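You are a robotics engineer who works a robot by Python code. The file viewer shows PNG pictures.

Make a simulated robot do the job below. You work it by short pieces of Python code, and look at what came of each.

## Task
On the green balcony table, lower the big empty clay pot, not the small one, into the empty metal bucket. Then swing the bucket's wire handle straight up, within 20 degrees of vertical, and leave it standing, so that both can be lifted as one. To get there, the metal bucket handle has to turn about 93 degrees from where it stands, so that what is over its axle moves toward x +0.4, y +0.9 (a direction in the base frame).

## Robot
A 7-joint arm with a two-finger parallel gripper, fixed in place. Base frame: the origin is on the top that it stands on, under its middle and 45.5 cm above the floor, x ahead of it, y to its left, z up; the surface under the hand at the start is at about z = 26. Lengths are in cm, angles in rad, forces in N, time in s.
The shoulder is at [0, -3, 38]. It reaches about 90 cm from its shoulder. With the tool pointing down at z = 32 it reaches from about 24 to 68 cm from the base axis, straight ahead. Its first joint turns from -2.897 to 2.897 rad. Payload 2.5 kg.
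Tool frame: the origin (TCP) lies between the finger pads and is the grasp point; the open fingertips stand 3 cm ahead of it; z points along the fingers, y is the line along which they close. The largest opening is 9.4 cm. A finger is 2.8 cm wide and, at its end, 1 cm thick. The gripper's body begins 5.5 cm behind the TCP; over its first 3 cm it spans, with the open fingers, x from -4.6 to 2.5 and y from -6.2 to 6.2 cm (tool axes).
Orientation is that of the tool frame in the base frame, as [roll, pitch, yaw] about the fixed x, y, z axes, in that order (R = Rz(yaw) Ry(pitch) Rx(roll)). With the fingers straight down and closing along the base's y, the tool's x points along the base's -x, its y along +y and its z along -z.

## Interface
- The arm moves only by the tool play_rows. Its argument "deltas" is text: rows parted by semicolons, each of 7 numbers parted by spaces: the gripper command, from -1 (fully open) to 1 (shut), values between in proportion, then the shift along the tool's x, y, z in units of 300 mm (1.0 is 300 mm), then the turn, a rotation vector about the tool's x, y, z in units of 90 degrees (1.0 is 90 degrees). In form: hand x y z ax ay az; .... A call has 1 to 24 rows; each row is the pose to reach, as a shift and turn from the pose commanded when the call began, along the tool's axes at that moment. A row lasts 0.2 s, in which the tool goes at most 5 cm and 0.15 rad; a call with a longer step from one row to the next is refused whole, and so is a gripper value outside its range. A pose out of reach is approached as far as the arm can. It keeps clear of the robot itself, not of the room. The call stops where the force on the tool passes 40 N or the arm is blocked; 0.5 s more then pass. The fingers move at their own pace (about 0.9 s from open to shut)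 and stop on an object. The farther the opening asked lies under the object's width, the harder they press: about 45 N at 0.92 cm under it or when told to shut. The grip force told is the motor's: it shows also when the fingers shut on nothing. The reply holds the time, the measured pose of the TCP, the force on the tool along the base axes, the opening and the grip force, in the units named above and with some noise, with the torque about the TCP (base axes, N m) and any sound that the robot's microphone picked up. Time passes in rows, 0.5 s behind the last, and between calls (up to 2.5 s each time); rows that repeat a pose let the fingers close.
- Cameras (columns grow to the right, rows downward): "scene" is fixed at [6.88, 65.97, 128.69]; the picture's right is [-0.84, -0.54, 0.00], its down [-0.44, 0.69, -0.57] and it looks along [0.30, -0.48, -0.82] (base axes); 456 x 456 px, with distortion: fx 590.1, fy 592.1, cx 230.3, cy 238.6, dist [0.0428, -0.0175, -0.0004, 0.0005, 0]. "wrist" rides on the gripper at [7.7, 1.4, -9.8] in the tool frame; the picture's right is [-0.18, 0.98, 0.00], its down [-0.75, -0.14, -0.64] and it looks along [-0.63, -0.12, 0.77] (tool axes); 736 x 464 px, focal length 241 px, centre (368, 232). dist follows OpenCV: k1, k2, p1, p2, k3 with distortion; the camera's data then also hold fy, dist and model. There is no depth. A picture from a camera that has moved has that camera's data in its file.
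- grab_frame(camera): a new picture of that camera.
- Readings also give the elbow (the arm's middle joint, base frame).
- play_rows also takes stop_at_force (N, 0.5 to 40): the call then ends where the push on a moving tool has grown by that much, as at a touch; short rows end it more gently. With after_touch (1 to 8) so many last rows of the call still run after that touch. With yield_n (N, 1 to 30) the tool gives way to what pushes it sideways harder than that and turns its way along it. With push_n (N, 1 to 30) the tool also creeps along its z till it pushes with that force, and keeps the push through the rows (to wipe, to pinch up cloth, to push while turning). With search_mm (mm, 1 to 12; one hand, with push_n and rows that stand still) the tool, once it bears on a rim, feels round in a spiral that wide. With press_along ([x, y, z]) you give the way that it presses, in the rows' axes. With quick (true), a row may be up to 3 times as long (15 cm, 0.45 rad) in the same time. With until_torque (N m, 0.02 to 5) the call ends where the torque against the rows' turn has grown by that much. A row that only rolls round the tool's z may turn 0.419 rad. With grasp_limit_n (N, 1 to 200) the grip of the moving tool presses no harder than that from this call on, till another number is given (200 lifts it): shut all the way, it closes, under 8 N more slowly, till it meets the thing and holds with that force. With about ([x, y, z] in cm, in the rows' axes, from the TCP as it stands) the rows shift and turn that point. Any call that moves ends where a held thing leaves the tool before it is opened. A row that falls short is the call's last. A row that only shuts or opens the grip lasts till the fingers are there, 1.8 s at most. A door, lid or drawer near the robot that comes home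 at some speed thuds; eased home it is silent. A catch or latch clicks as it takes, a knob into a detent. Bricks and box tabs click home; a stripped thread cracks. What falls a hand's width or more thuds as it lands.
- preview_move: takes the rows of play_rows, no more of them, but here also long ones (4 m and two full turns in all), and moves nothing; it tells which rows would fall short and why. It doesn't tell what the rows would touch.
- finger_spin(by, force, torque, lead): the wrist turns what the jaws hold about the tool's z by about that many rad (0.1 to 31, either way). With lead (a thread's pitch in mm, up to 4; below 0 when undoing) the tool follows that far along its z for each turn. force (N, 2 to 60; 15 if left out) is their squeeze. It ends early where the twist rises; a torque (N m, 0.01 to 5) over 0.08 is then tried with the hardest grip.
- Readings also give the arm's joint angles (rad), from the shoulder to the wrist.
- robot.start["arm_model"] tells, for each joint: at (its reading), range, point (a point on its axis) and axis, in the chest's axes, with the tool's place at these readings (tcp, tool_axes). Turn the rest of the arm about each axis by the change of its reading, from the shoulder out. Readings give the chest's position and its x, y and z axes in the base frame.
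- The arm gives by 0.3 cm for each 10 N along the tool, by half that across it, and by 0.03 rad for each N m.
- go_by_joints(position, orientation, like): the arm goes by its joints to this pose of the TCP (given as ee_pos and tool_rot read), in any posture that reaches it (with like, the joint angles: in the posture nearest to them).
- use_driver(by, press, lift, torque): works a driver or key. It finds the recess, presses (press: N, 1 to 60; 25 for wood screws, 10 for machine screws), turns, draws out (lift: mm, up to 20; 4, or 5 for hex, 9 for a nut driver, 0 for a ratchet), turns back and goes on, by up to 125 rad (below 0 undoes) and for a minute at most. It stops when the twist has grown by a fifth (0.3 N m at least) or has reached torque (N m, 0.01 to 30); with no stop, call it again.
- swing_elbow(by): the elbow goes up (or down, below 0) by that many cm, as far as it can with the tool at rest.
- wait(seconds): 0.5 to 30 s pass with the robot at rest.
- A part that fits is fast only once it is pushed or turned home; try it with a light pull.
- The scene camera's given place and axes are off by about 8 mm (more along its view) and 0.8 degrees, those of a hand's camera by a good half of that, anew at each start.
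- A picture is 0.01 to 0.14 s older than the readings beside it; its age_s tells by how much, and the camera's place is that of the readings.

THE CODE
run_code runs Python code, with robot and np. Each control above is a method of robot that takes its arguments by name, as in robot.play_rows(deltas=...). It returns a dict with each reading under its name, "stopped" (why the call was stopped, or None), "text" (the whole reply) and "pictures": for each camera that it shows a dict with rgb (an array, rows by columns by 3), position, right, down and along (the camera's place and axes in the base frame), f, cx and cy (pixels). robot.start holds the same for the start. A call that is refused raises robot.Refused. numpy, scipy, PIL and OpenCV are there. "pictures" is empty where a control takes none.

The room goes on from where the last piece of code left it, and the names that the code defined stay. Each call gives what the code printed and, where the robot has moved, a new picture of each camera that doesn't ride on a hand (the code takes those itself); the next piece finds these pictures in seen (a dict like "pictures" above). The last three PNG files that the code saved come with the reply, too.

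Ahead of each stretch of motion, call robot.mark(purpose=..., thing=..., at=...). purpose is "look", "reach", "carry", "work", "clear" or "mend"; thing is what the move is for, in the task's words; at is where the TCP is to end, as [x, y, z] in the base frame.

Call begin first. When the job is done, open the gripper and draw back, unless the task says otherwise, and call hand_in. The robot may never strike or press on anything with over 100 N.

Request:
begin()

```text
The code runs in /workdir/runs/start0.
time_s: 0.0
ee_pos: [37.49, -1.0, 60.36]
tool_rot: [3.141, -0.001, -3.141]
force: [0.2, 0.4, 0.8]
torque: [-0.02, -0.03, -0.05]
opening: 9.41
grip_force: 0.1
joint angles: [-0.047, 0.052, 0.007, 1.429, 0.0, 1.66, 0.056]
elbow: [5.77, -2.73, 74.16]
chest position: [-0.1, 0.01, 37.9]
chest axes: [[1.0, 0.0, 0.0], [0.0, 1.0, 0.0], [0.0, 0.0, 1.0]]
at 0 s; pictures: scene
```

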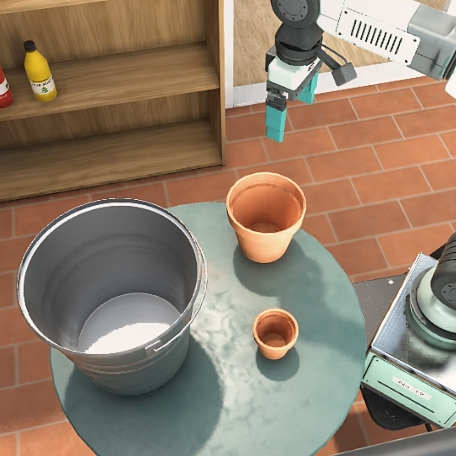

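```python
from PIL import Image
import cv2, json
print(robot.start.keys())
print(robot.start['arm_model'])
s=robot.grab_frame(camera='scene'); w=robot.grab_frame(camera='wrist')
print(s['text']); 
S=s['pictures']['scene']; W0=w['pictures']['wrist']
for P in (S,W0): print({k:v for k,v in P.items() if k!='rgb'})
Image.fromarray(S['rgb']).resize((1368,1368),Image.LANCZOS).save('s.png')
Image.fromarray(W0['rgb']).resize((1472,928),Image.LANCZOS).save('w.png')
```

```text
dict_keys(['stopped', 'text', 'time_s', 'ee_pos', 'tool_rot', 'force', 'torque', 'opening', 'grip_force', 'joint angles', 'elbow', 'chest position', 'chest axes', 'pictures', 'arm_model'])
{'at': [-0.04747, 0.05288, 0.00768, 1.42942, -0.00052, 1.65928, 0.05515], 'range': [[-2.86234, 2.86234], [-1.46608, 2.05949], [-2.56563, 2.56563], [0.03491, 2.56563], [-2.86234, 2.86234], [-2.00713, 2.00713], [-3.00197, 3.00197]], 'point': [[0.0, -3.0, -11.0], [0.0, -3.0, 0.0], [0.58, -2.97, 10.96], [5.65, -2.7, 36.32], [15.64, -2.15, 40.95], [37.57, -0.94, 42.9], [37.58, -0.94, 35.9]], 'axis': [[0.0, 0.0, -1.0], [-0.0475, 0.9989, 0.0], [0.0529, 0.0025, 0.9986], [-0.0551, 0.9985, 0.0004], [0.9946, 0.0549, 0.0884], [-0.0551, 0.9985, 0.0], [0.0001, 0.0, -1.0]], 'slides': [False, False, False, False, False, False, False], 'tcp': [37.58, -0.94, 22.4], 'tool_axes': [[-1.0, 0.0, -0.0001], [0.0, 1.0, 0.0], [0.0001, 0.0, -1.0]]}
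taken
{'position': array([  6.88,  65.97, 128.69]), 'right': array([-0.8431, -0.5377,  0.    ]), 'down': array([-0.4432,  0.695 , -0.5662]), 'along': array([ 0.3044, -0.4774, -0.8243]), 'f': 590.1, 'cx': 230.3, 'cy': 238.6, 'fy': 592.1, 'dist': array([ 0.0428, -0.0175, -0.0004,  0.0005,  0.    ]), 'model': 'radial', 'age_s': 0.075}
{'position': array([29.84,  0.54, 70.21]), 'right': array([0.1841, 0.9829, 0.    ]), 'down': array([ 0.7538, -0.1412,  0.6417]), 'along': array([ 0.6307, -0.1181, -0.7669]), 'f': 241.2, 'cx': 368.0, 'cy': 232.0, 'age_s': 0.026}
at 0 s; pictures: s.png, w.png
```

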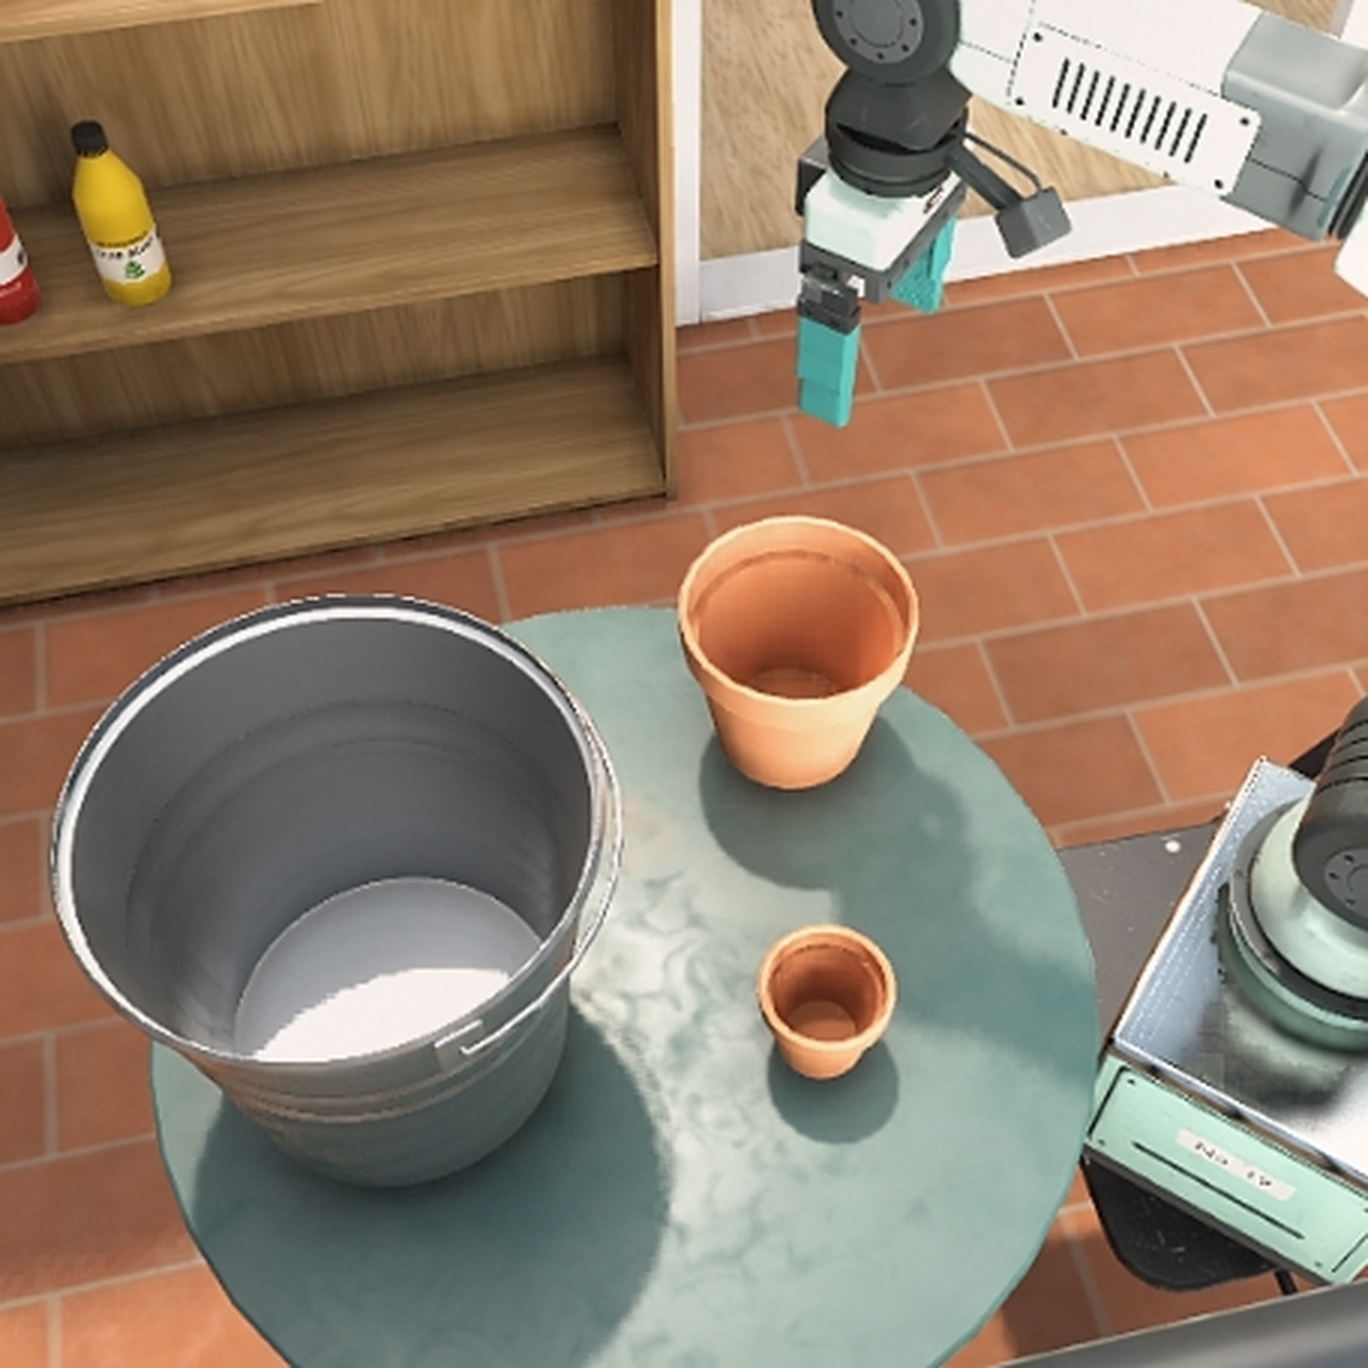

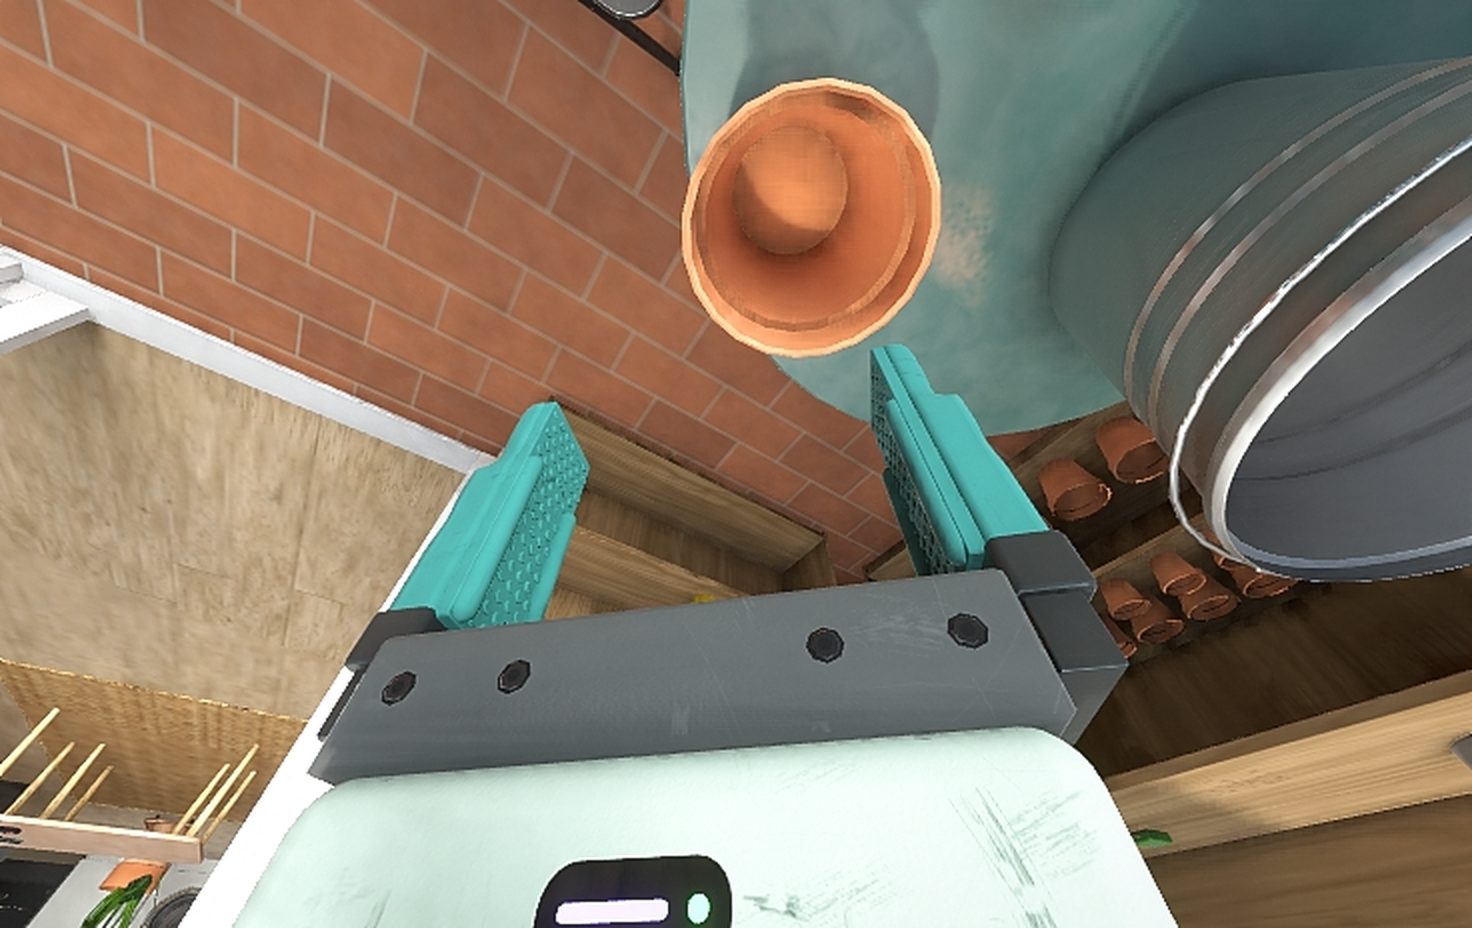

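```python
from scipy.spatial.transform import Rotation as Rot
from scipy.optimize import least_squares
def proj(P,X):
    X=np.atleast_2d(X)-P['position']
    x=X@P['right'];y=X@P['down'];z=X@P['along']
    x=x/z;y=y/z
    if 'dist' in P:
        k1,k2,p1,p2,k3=P['dist'];r2=x*x+y*y
        f=1+k1*r2+k2*r2**2+k3*r2**3
        x,y=x*f+2*p1*x*y+p2*(r2+2*x*x), y*f+p1*(r2+2*y*y)+2*p2*x*y
    return np.c_[P['f']*x+P['cx'],P.get('fy',P['f'])*y+P['cy']]
def ray(P,uv):
    uv=np.atleast_2d(uv).astype(float)
    K=np.array([[P['f'],0,P['cx']],[0,P.get('fy',P['f']),P['cy']],[0,0,1]])
    n=cv2.undistortPoints(uv[:,None,:],K,np.array(P.get('dist',np.zeros(5)),float))[:,0]
    d=n[:,:1]*P['right']+n[:,1:]*P['down']+P['along']
    return d/np.linalg.norm(d,axis=1)[:,None]
def atz(P,uv,z):
    d=ray(P,uv); return P['position']+d*((z-P['position'][2])/d[:,2:])
def crop(P,box,k,name,curves=(),grid=10):
    x0,y0,x1,y1=box
    im=cv2.resize(np.ascontiguousarray(P['rgb'][y0:y1,x0:x1]),None,fx=k,fy=k,interpolation=cv2.INTER_CUBIC)
    if grid:
        for x in range((x0//grid+1)*grid,x1,grid):
            u=int((x-x0+.5)*k); cv2.line(im,(u,0),(u,8),(255,255,0),1)
            if x%(2*grid)==0: cv2.putText(im,str(x),(u-12,20),0,.4,(255,255,0),1)
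        for y in range((y0//grid+1)*grid,y1,grid):
            v=int((y-y0+.5)*k); cv2.line(im,(0,v),(8,v),(255,255,0),1)
            if y%(2*grid)==0: cv2.putText(im,str(y),(10,v+4),0,.4,(255,255,0),1)
    for X,c in curves:
        X=np.atleast_2d(X); X=X[(X-P['position'])@P['along']>1]
        for u,v in proj(P,X):
            if abs(u)<5000 and abs(v)<5000: cv2.circle(im,(int((u-x0+.5)*k),int((v-y0+.5)*k)),1,c,-1)
    Image.fromarray(im).save(name)
crop(S,(0,185,225,410),6,'a.png')
crop(S,(210,160,320,275),10,'b.png')
crop(W0,(500,0,736,310),4,'c.png')
```

```text
at 0 s; pictures: a.png, b.png, c.png
```

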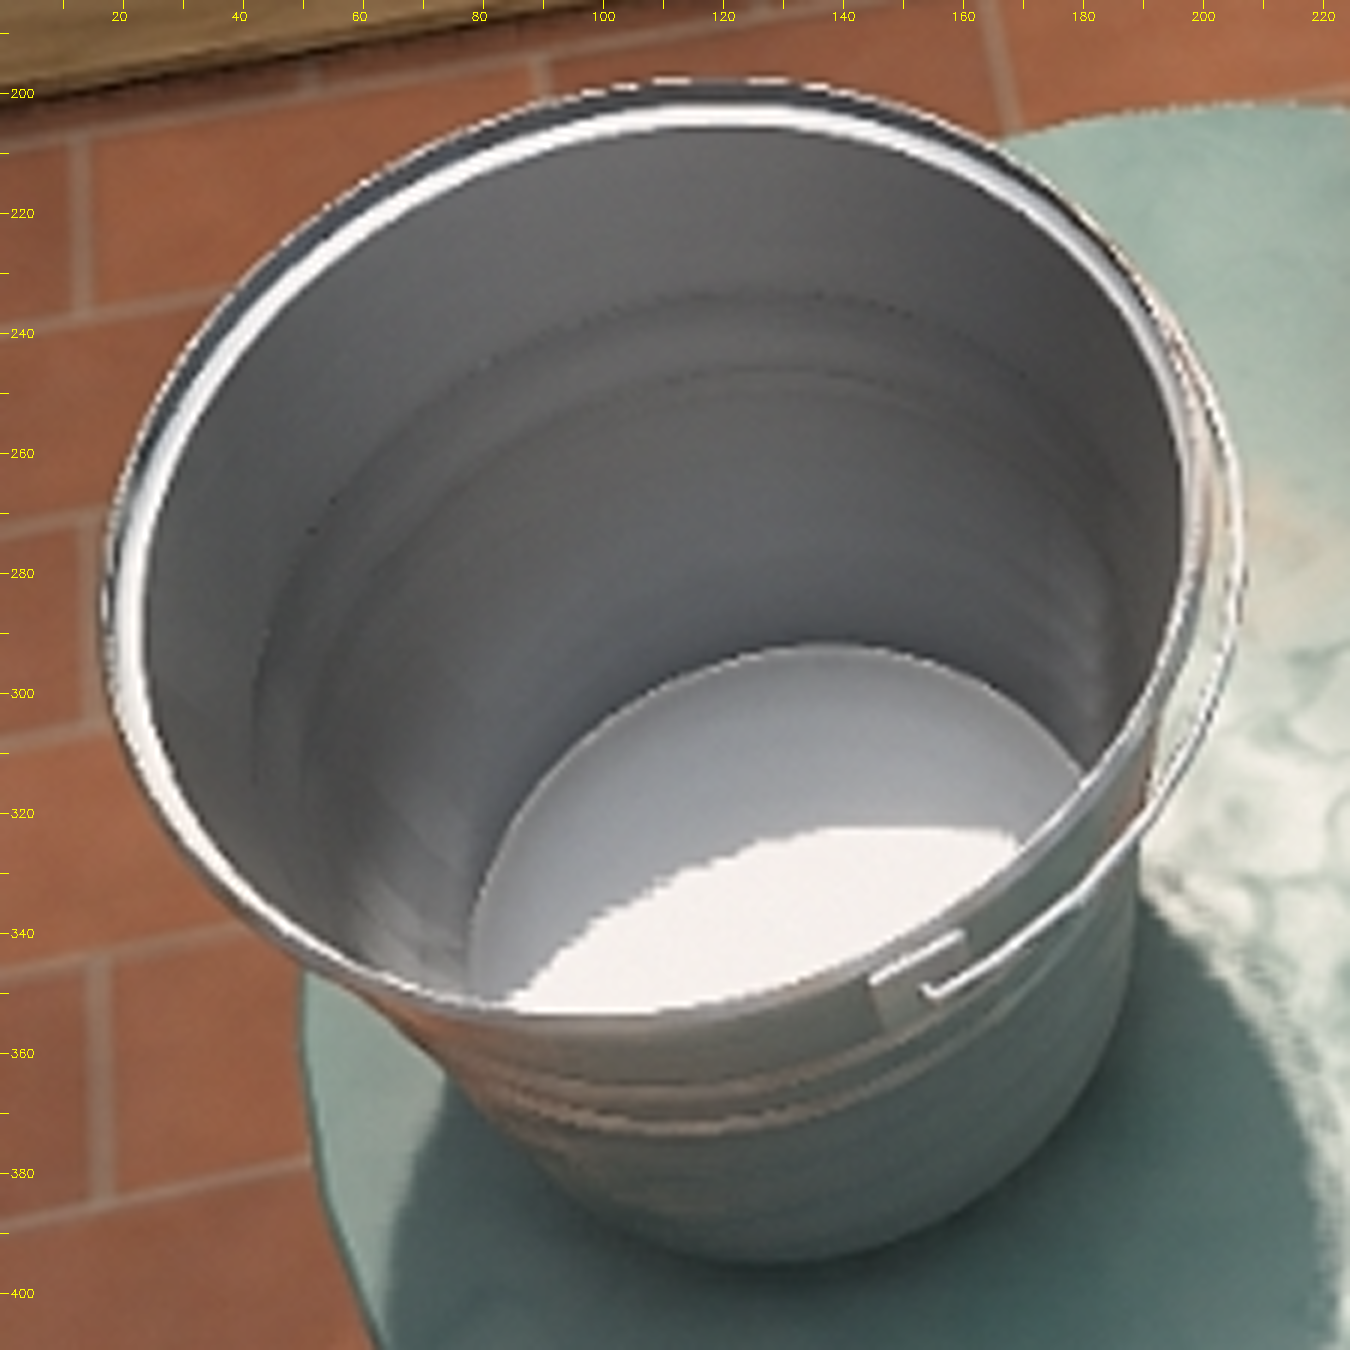

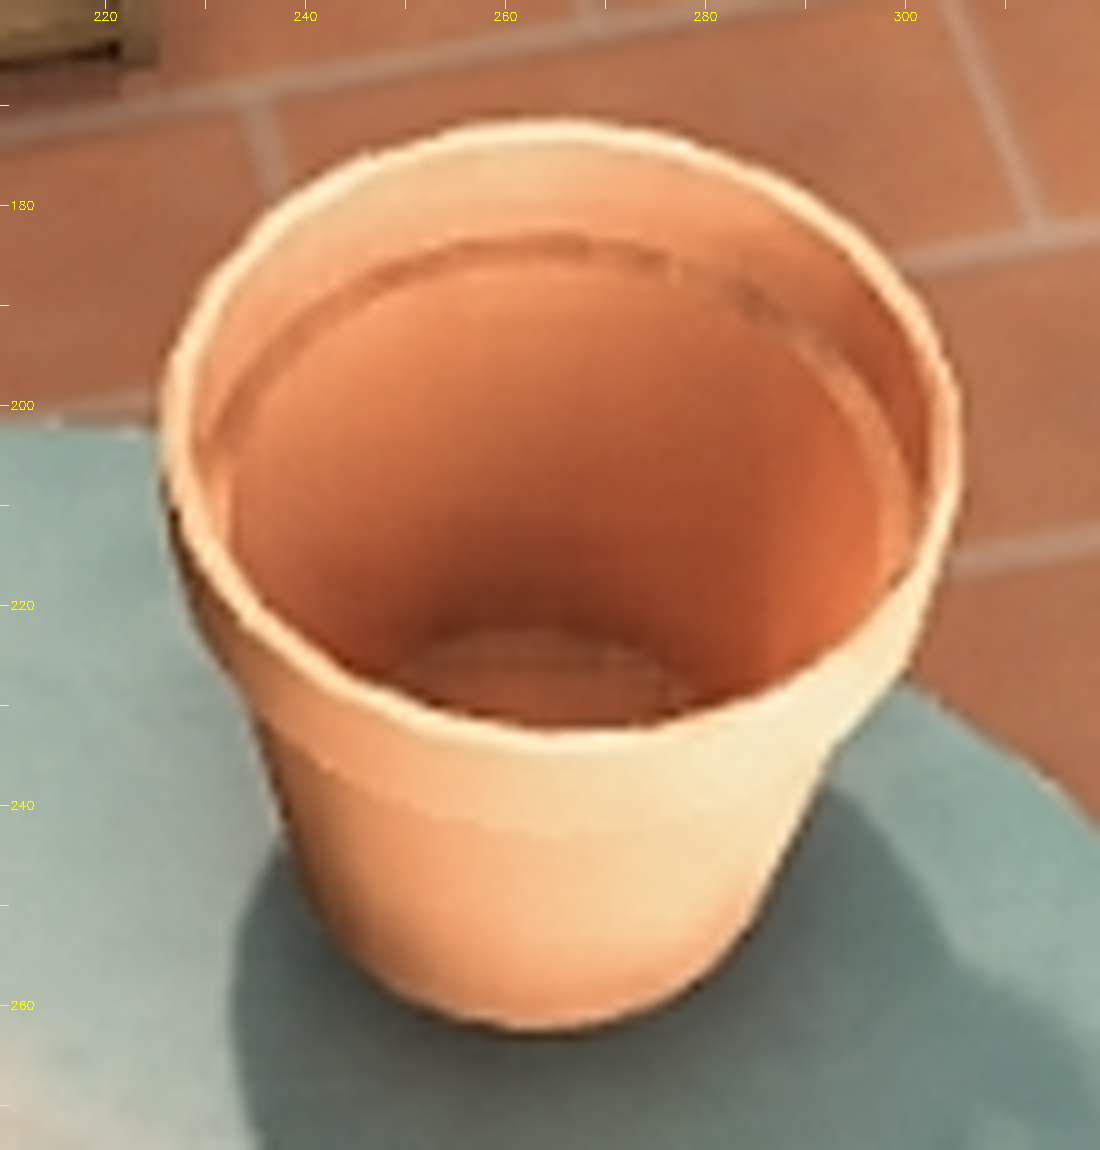

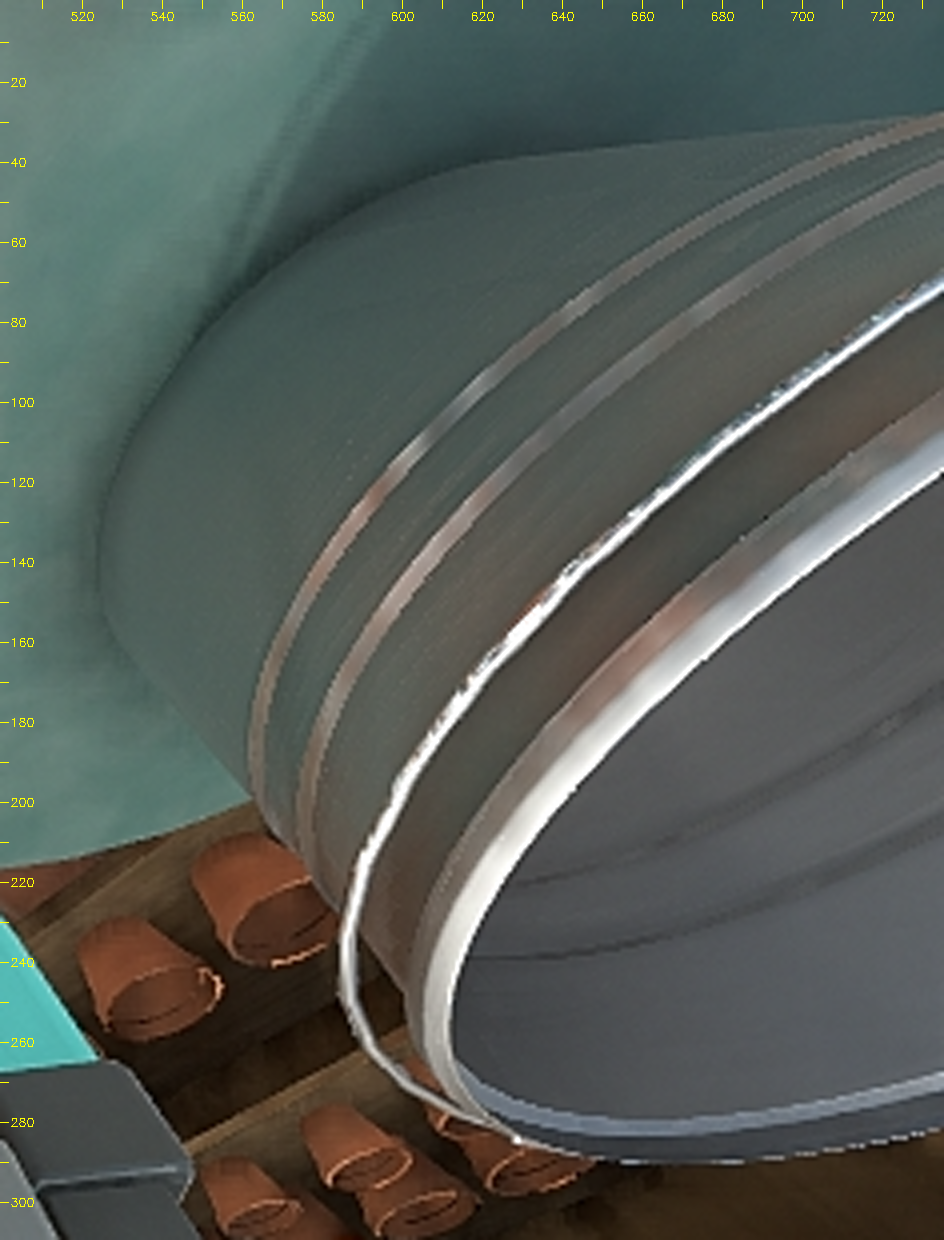

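```python
def px(pts,x0,y0,k): return np.array(pts,float)/k-.5+[x0,y0]
def circ(c,r,z,n=720,a0=0,a1=2*np.pi):
    t=np.linspace(a0,a1,n); return np.c_[c[0]+r*np.cos(t),c[1]+r*np.sin(t),np.full(n,z)]
def cres(P,uv,c,r,z):
    X=atz(P,uv,z); return np.linalg.norm(X[:,:2]-c,axis=1)-r
potS=px([(545,130),(690,152),(790,197),(870,260),(930,350),(948,440),(930,540),(850,650),(750,708),(570,742),(420,715),(330,675),(240,605),(185,500),(176,400),(205,305),(280,215),(370,165),(460,138)],210,160,10)
potW=px([(822,83),(868,92),(903,116),(927,152),(936,195),(930,242),(908,290),(875,327),(835,349),(792,353),(750,340),(715,311),(692,270),(687,222),(700,172),(733,122),(778,92)],0,0,2)
f=lambda p: np.r_[cres(S,potS,p[:2],p[2],p[3]),cres(W0,potW,p[:2],p[2],p[3])]
r=least_squares(f,[35,0,6,38]); print('pot',r.x,np.std(r.fun)); pot=r.x
potB=px([(350,950),(400,995),(470,1022),(545,1032),(620,1022),(690,990),(735,945)],210,160,10)
for z in (25,26,27):
    r=least_squares(lambda p:cres(S,potB,p[:2],p[2],z),[35,0,4]);print(z,r.x)
# bucket inner rim edge
bS=px([(720,127),(850,140),(960,178),(1060,245),(1130,325),(1175,430),(1182,520),(1165,630),(1120,735),(1060,810),(980,880),(880,940),(760,988),(620,1012),(500,1000),(400,972),(300,922),(210,835),(160,730),(145,610),(165,490),(220,380),(310,280),(430,195),(570,143)],0,185,6)
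bW=px([(940,472),(850,540),(760,610),(680,680),(600,755),(530,840),(480,920),(452,1010),(460,1065),(520,1100),(600,1117),(700,1117),(820,1100),(930,1075)],500,0,4)
f=lambda p: np.r_[cres(S,bS,p[:2],p[2],p[3]),cres(W0,bW,p[:2],p[2],p[3])]
r=least_squares(f,[55,25,13,50]); print('bucket',r.x,np.std(r.fun),np.round(r.fun,2)); bk=r.x
bB=px([(560,1130),(620,1205),(700,1250),(780,1262),(880,1245),(980,1195),(1060,1120),(1115,1020),(1138,920)],0,185,6)
bBW=px([(450,170),(380,198),(300,245),(220,315),(150,400),(110,480),(99,560),(108,620)],500,0,4)
f=lambda p: np.r_[cres(S,bB[1:],p[:2],p[2],p[3]),cres(W0,bBW,p[:2],p[2],p[3])]
r=least_squares(f,[55,25,10,26]); print('bucket base',r.x,np.std(r.fun))
bI=px([(470,960),(490,860),(560,765),(660,690),(760,652),(830,645),(920,660),(1010,700),(1080,770)],0,185,6)
for z in (26,27,28):
    r=least_squares(lambda p:cres(S,bI,p[:2],p[2],z),[55,25,10]);print(z,r.x,np.std(r.fun))
```

```text
pot [38.78673433  3.32596126  7.41358165 39.17578999] 0.05355151202910438
25 [38.71543073  3.10782002  4.95626294]
26 [38.40840565  3.71407115  4.90846409]
27 [38.10138057  4.32032229  4.86066523]
bucket [47.6765946  36.16834653 13.01198851 50.88450819] 0.3364824542135713 [-0.02  0.04  0.09  0.13  0.21  0.24  0.16  0.16  0.2   0.11  0.03 -0.02
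  0.04  0.12  0.03  0.04  0.12  0.14  0.06  0.    0.05  0.06  0.02  0.1
  0.07 -0.59 -0.63 -0.55 -0.47 -0.24 -0.08  0.17  0.55  0.83  0.51  0.18
 -0.21 -0.67 -0.99]
bucket base [47.82748648 35.73003319 10.34847568 25.76963651] 0.14778172919699162
26 [ 71886.57149692 -54289.7478626   90060.06012115] 2.830621157869272
27 [ 204645.85412505 -154683.59309244  256505.66292932] 2.80292787022143
28 [ 98119.54707422 -74126.47394886 122949.85778894] 2.7754367286709876
at 0 s; pictures: none, as the robot has not moved
```

```python
bS=px([(720,80),(850,93),(960,130),(1060,193),(1165,630),(1120,735),(1060,812),(980,882),(880,942),(760,990),(620,1014),(500,1003),(400,976),(300,930),(103,600),(125,470),(190,345),(290,240),(420,150),(570,97)],0,185,6)
bW=px([(940,470),(850,538),(760,608),(680,678),(600,753),(530,838),(480,918),(450,1010),(600,1160),(700,1163),(820,1150),(930,1132)],500,0,4)
f=lambda p: np.r_[cres(S,bS,p[:2],p[2],p[3]),cres(W0,bW,p[:2],p[2],p[3])]
r=least_squares(f,[48,36,13,50]); print('bucket',r.x,np.std(r.fun),np.round(r.fun,2)); bk=r.x
for z in (26,26.5,27,28):
    r=least_squares(lambda p:cres(S,bI,p[:2],p[2],z),[48,36,10]);print(z,r.x,np.std(r.fun))
hS=px([(940,993),(1000,957),(1080,897),(1140,825),(1190,742),(1225,650),(1241,550),(1235,470),(1210,395),(1170,320)],0,185,6)
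hW=px([(940,280),(840,355),(730,437),(640,513),(570,578),(490,665),(420,757),(370,850),(347,930),(348,1000),(370,1048),(410,1085),(470,1117),(518,1140)],500,0,4)
def handle(p,t,ang=None):
    cx,cy,z,phi,a,b,th=p
    if ang is not None: th=ang
    d=np.array([np.cos(phi),np.sin(phi),0]); ax=np.array([-d[1],d[0],0])
    e=d*np.cos(th)+np.array([0,0,np.sin(th)])
    t=np.atleast_1d(t)
    return np.array([cx,cy,z])+a*np.sin(t)[:,None]*ax+b*np.cos(t)[:,None]*e
T=np.linspace(-np.pi/2,np.pi/2,1500)
def dres(P,uv,X):
    q=proj(P,X); return np.min(np.linalg.norm(q[None]-uv[:,None],axis=2),axis=1)
piv=px([(935,995)],0,185,6)
for z in (47,48,49,50,51): print(z,atz(S,piv,z))
crop(S,(0,185,225,410),6,'a.png',[(circ(bk[:2],bk[2],bk[3],90),(255,0,0))])
crop(W0,(500,0,736,310),4,'c.png',[(circ(bk[:2],bk[2],bk[3],90),(255,0,0))])
crop(S,(130,300,210,370),14,'b.png')
```

```text
bucket [47.93658188 35.97265826 13.70708316 51.69379405] 0.09532307195681758 [-0.01  0.05  0.08  0.1  -0.18  0.01  0.04  0.04  0.04  0.11  0.15  0.01
 -0.07 -0.05  0.04  0.02 -0.03 -0.14 -0.02 -0.03 -0.12 -0.16 -0.11 -0.08
  0.04  0.05  0.08  0.13  0.21  0.05 -0.16 -0.09]
26 [47.85723699 35.90339739 10.26744502] 0.062009647223955675
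26.5 [47.65771788 36.04979237 10.21745259] 0.061707720808412275
27 [47.45819876 36.19618736 10.16746016] 0.06140579439287098
28 [47.05916051 36.48897734 10.06747531] 0.06080194156178675
47 [[35.6475834  41.55085833 47.        ]]
48 [[35.2954279  41.84978282 48.        ]]
49 [[34.94327239 42.14870731 49.        ]]
50 [[34.59111688 42.4476318  50.        ]]
51 [[34.23896137 42.7465563  51.        ]]
at 0 s; pictures: a.png, c.png, b.png
```

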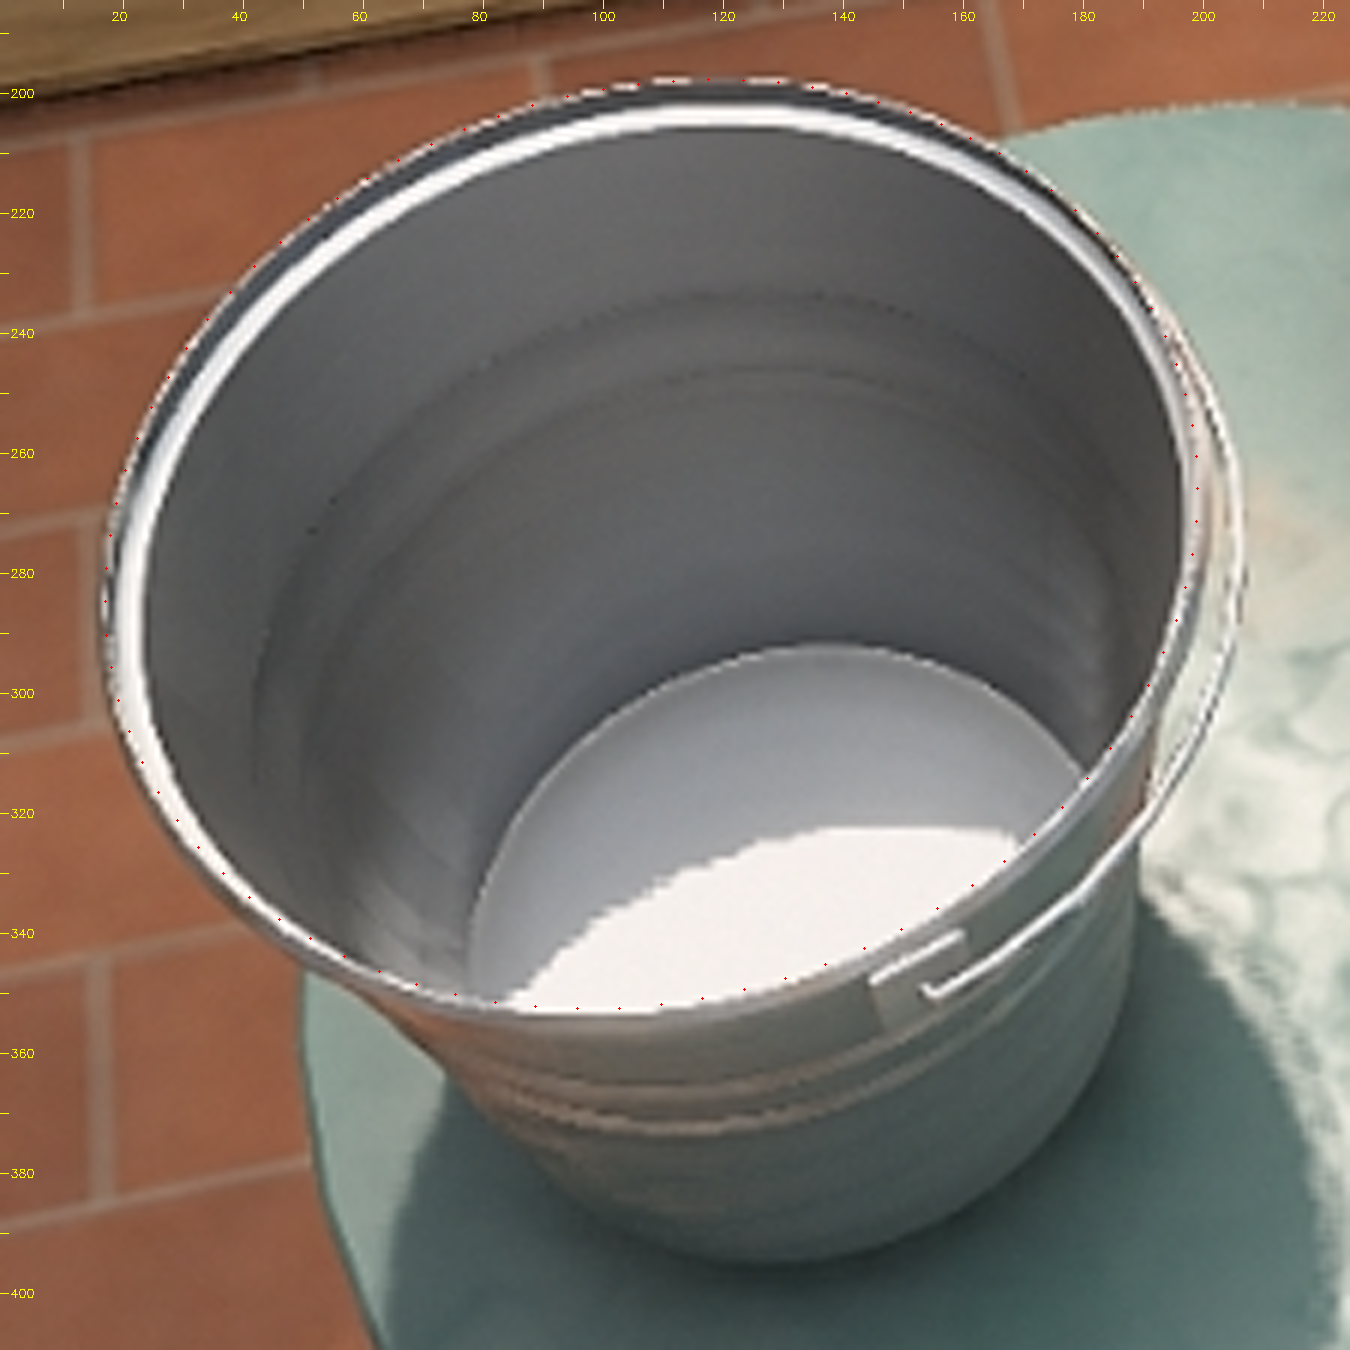

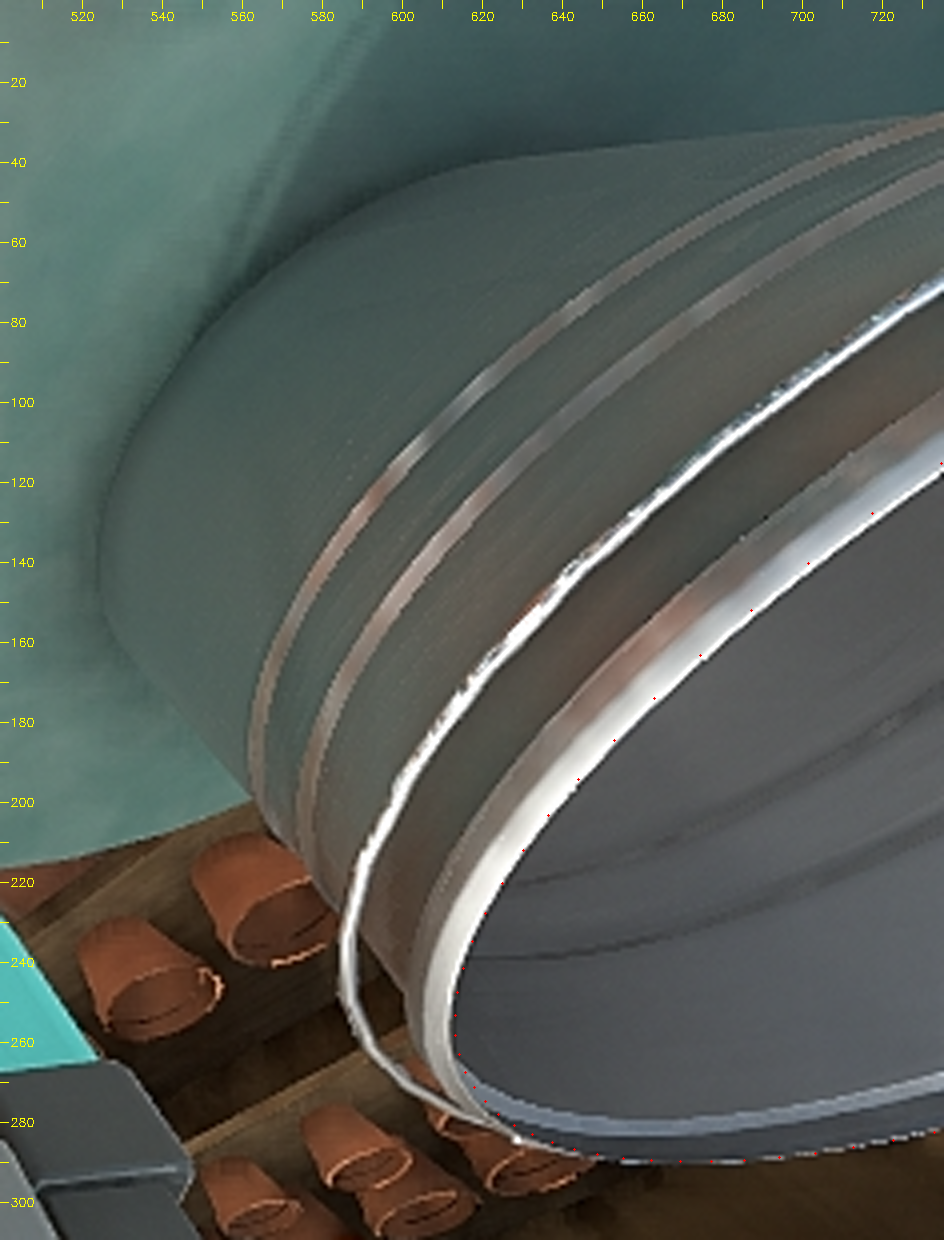

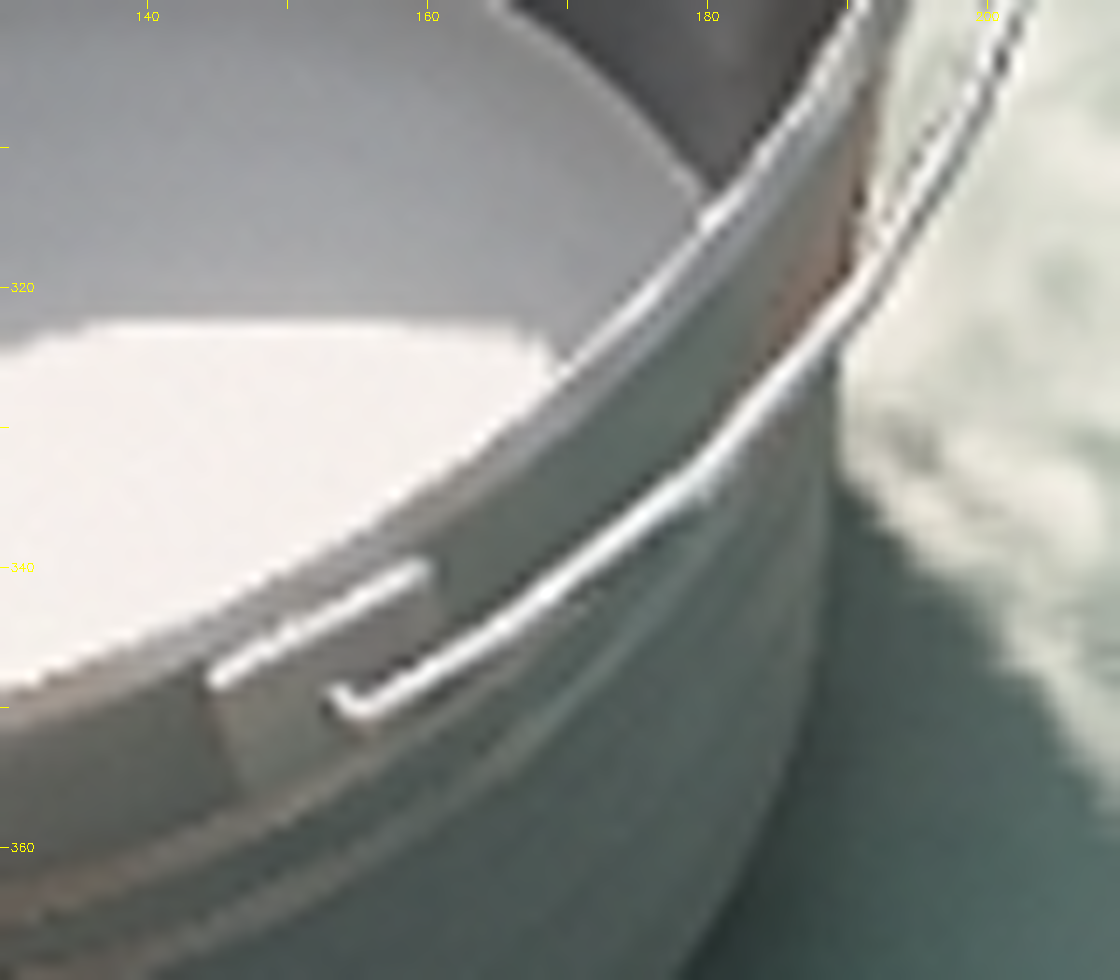

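```python
def fh(q):
    p=np.r_[bk[:2],q]
    X=handle(p,T)
    e=proj(S,handle(p,-np.pi/2))[0]-piv[0]
    return np.r_[dres(S,hS,X),dres(W0,hW,X)*.5,e]
r=least_squares(fh,[50,np.radians(-116),14.8,15.5,-.05],diff_step=1e-3)
hp=np.r_[bk[:2],r.x]; print(hp,np.degrees(hp[[3,6]]),np.round(r.fun,1)); print(handle(hp,[-np.pi/2,0,np.pi/2]))
crop(S,(0,185,225,410),6,'a.png',[(handle(hp,T[::15]),(255,0,0))])
crop(W0,(500,0,736,310),4,'c.png',[(handle(hp,T[::15]),(255,0,0))])
crop(W0,(330,25,485,190),7,'b.png',[(circ(pot[:2],pot[2],pot[3],90),(0,0,255))])
```

```text
[47.93658188 35.97265826 50.16417436 -2.02064619 14.89683149 14.6993935
 -0.07241956] [-115.77449839   -4.14933501] [ 0.2  0.1  0.5  0.2  0.6  0.5  0.1  0.3  0.1  0.   0.2  0.7  0.4  0.2
  0.1  0.1  0.4  0.5  0.6  0.8  0.5  0.2  0.6  0.8  0.3 -0.2]
[[34.52180044 42.4502525  50.16417436]
 [41.56159338 22.77036829 49.10058104]
 [61.35136333 29.49506402 50.16417436]]
at 0 s; pictures: a.png, c.png, b.png
```

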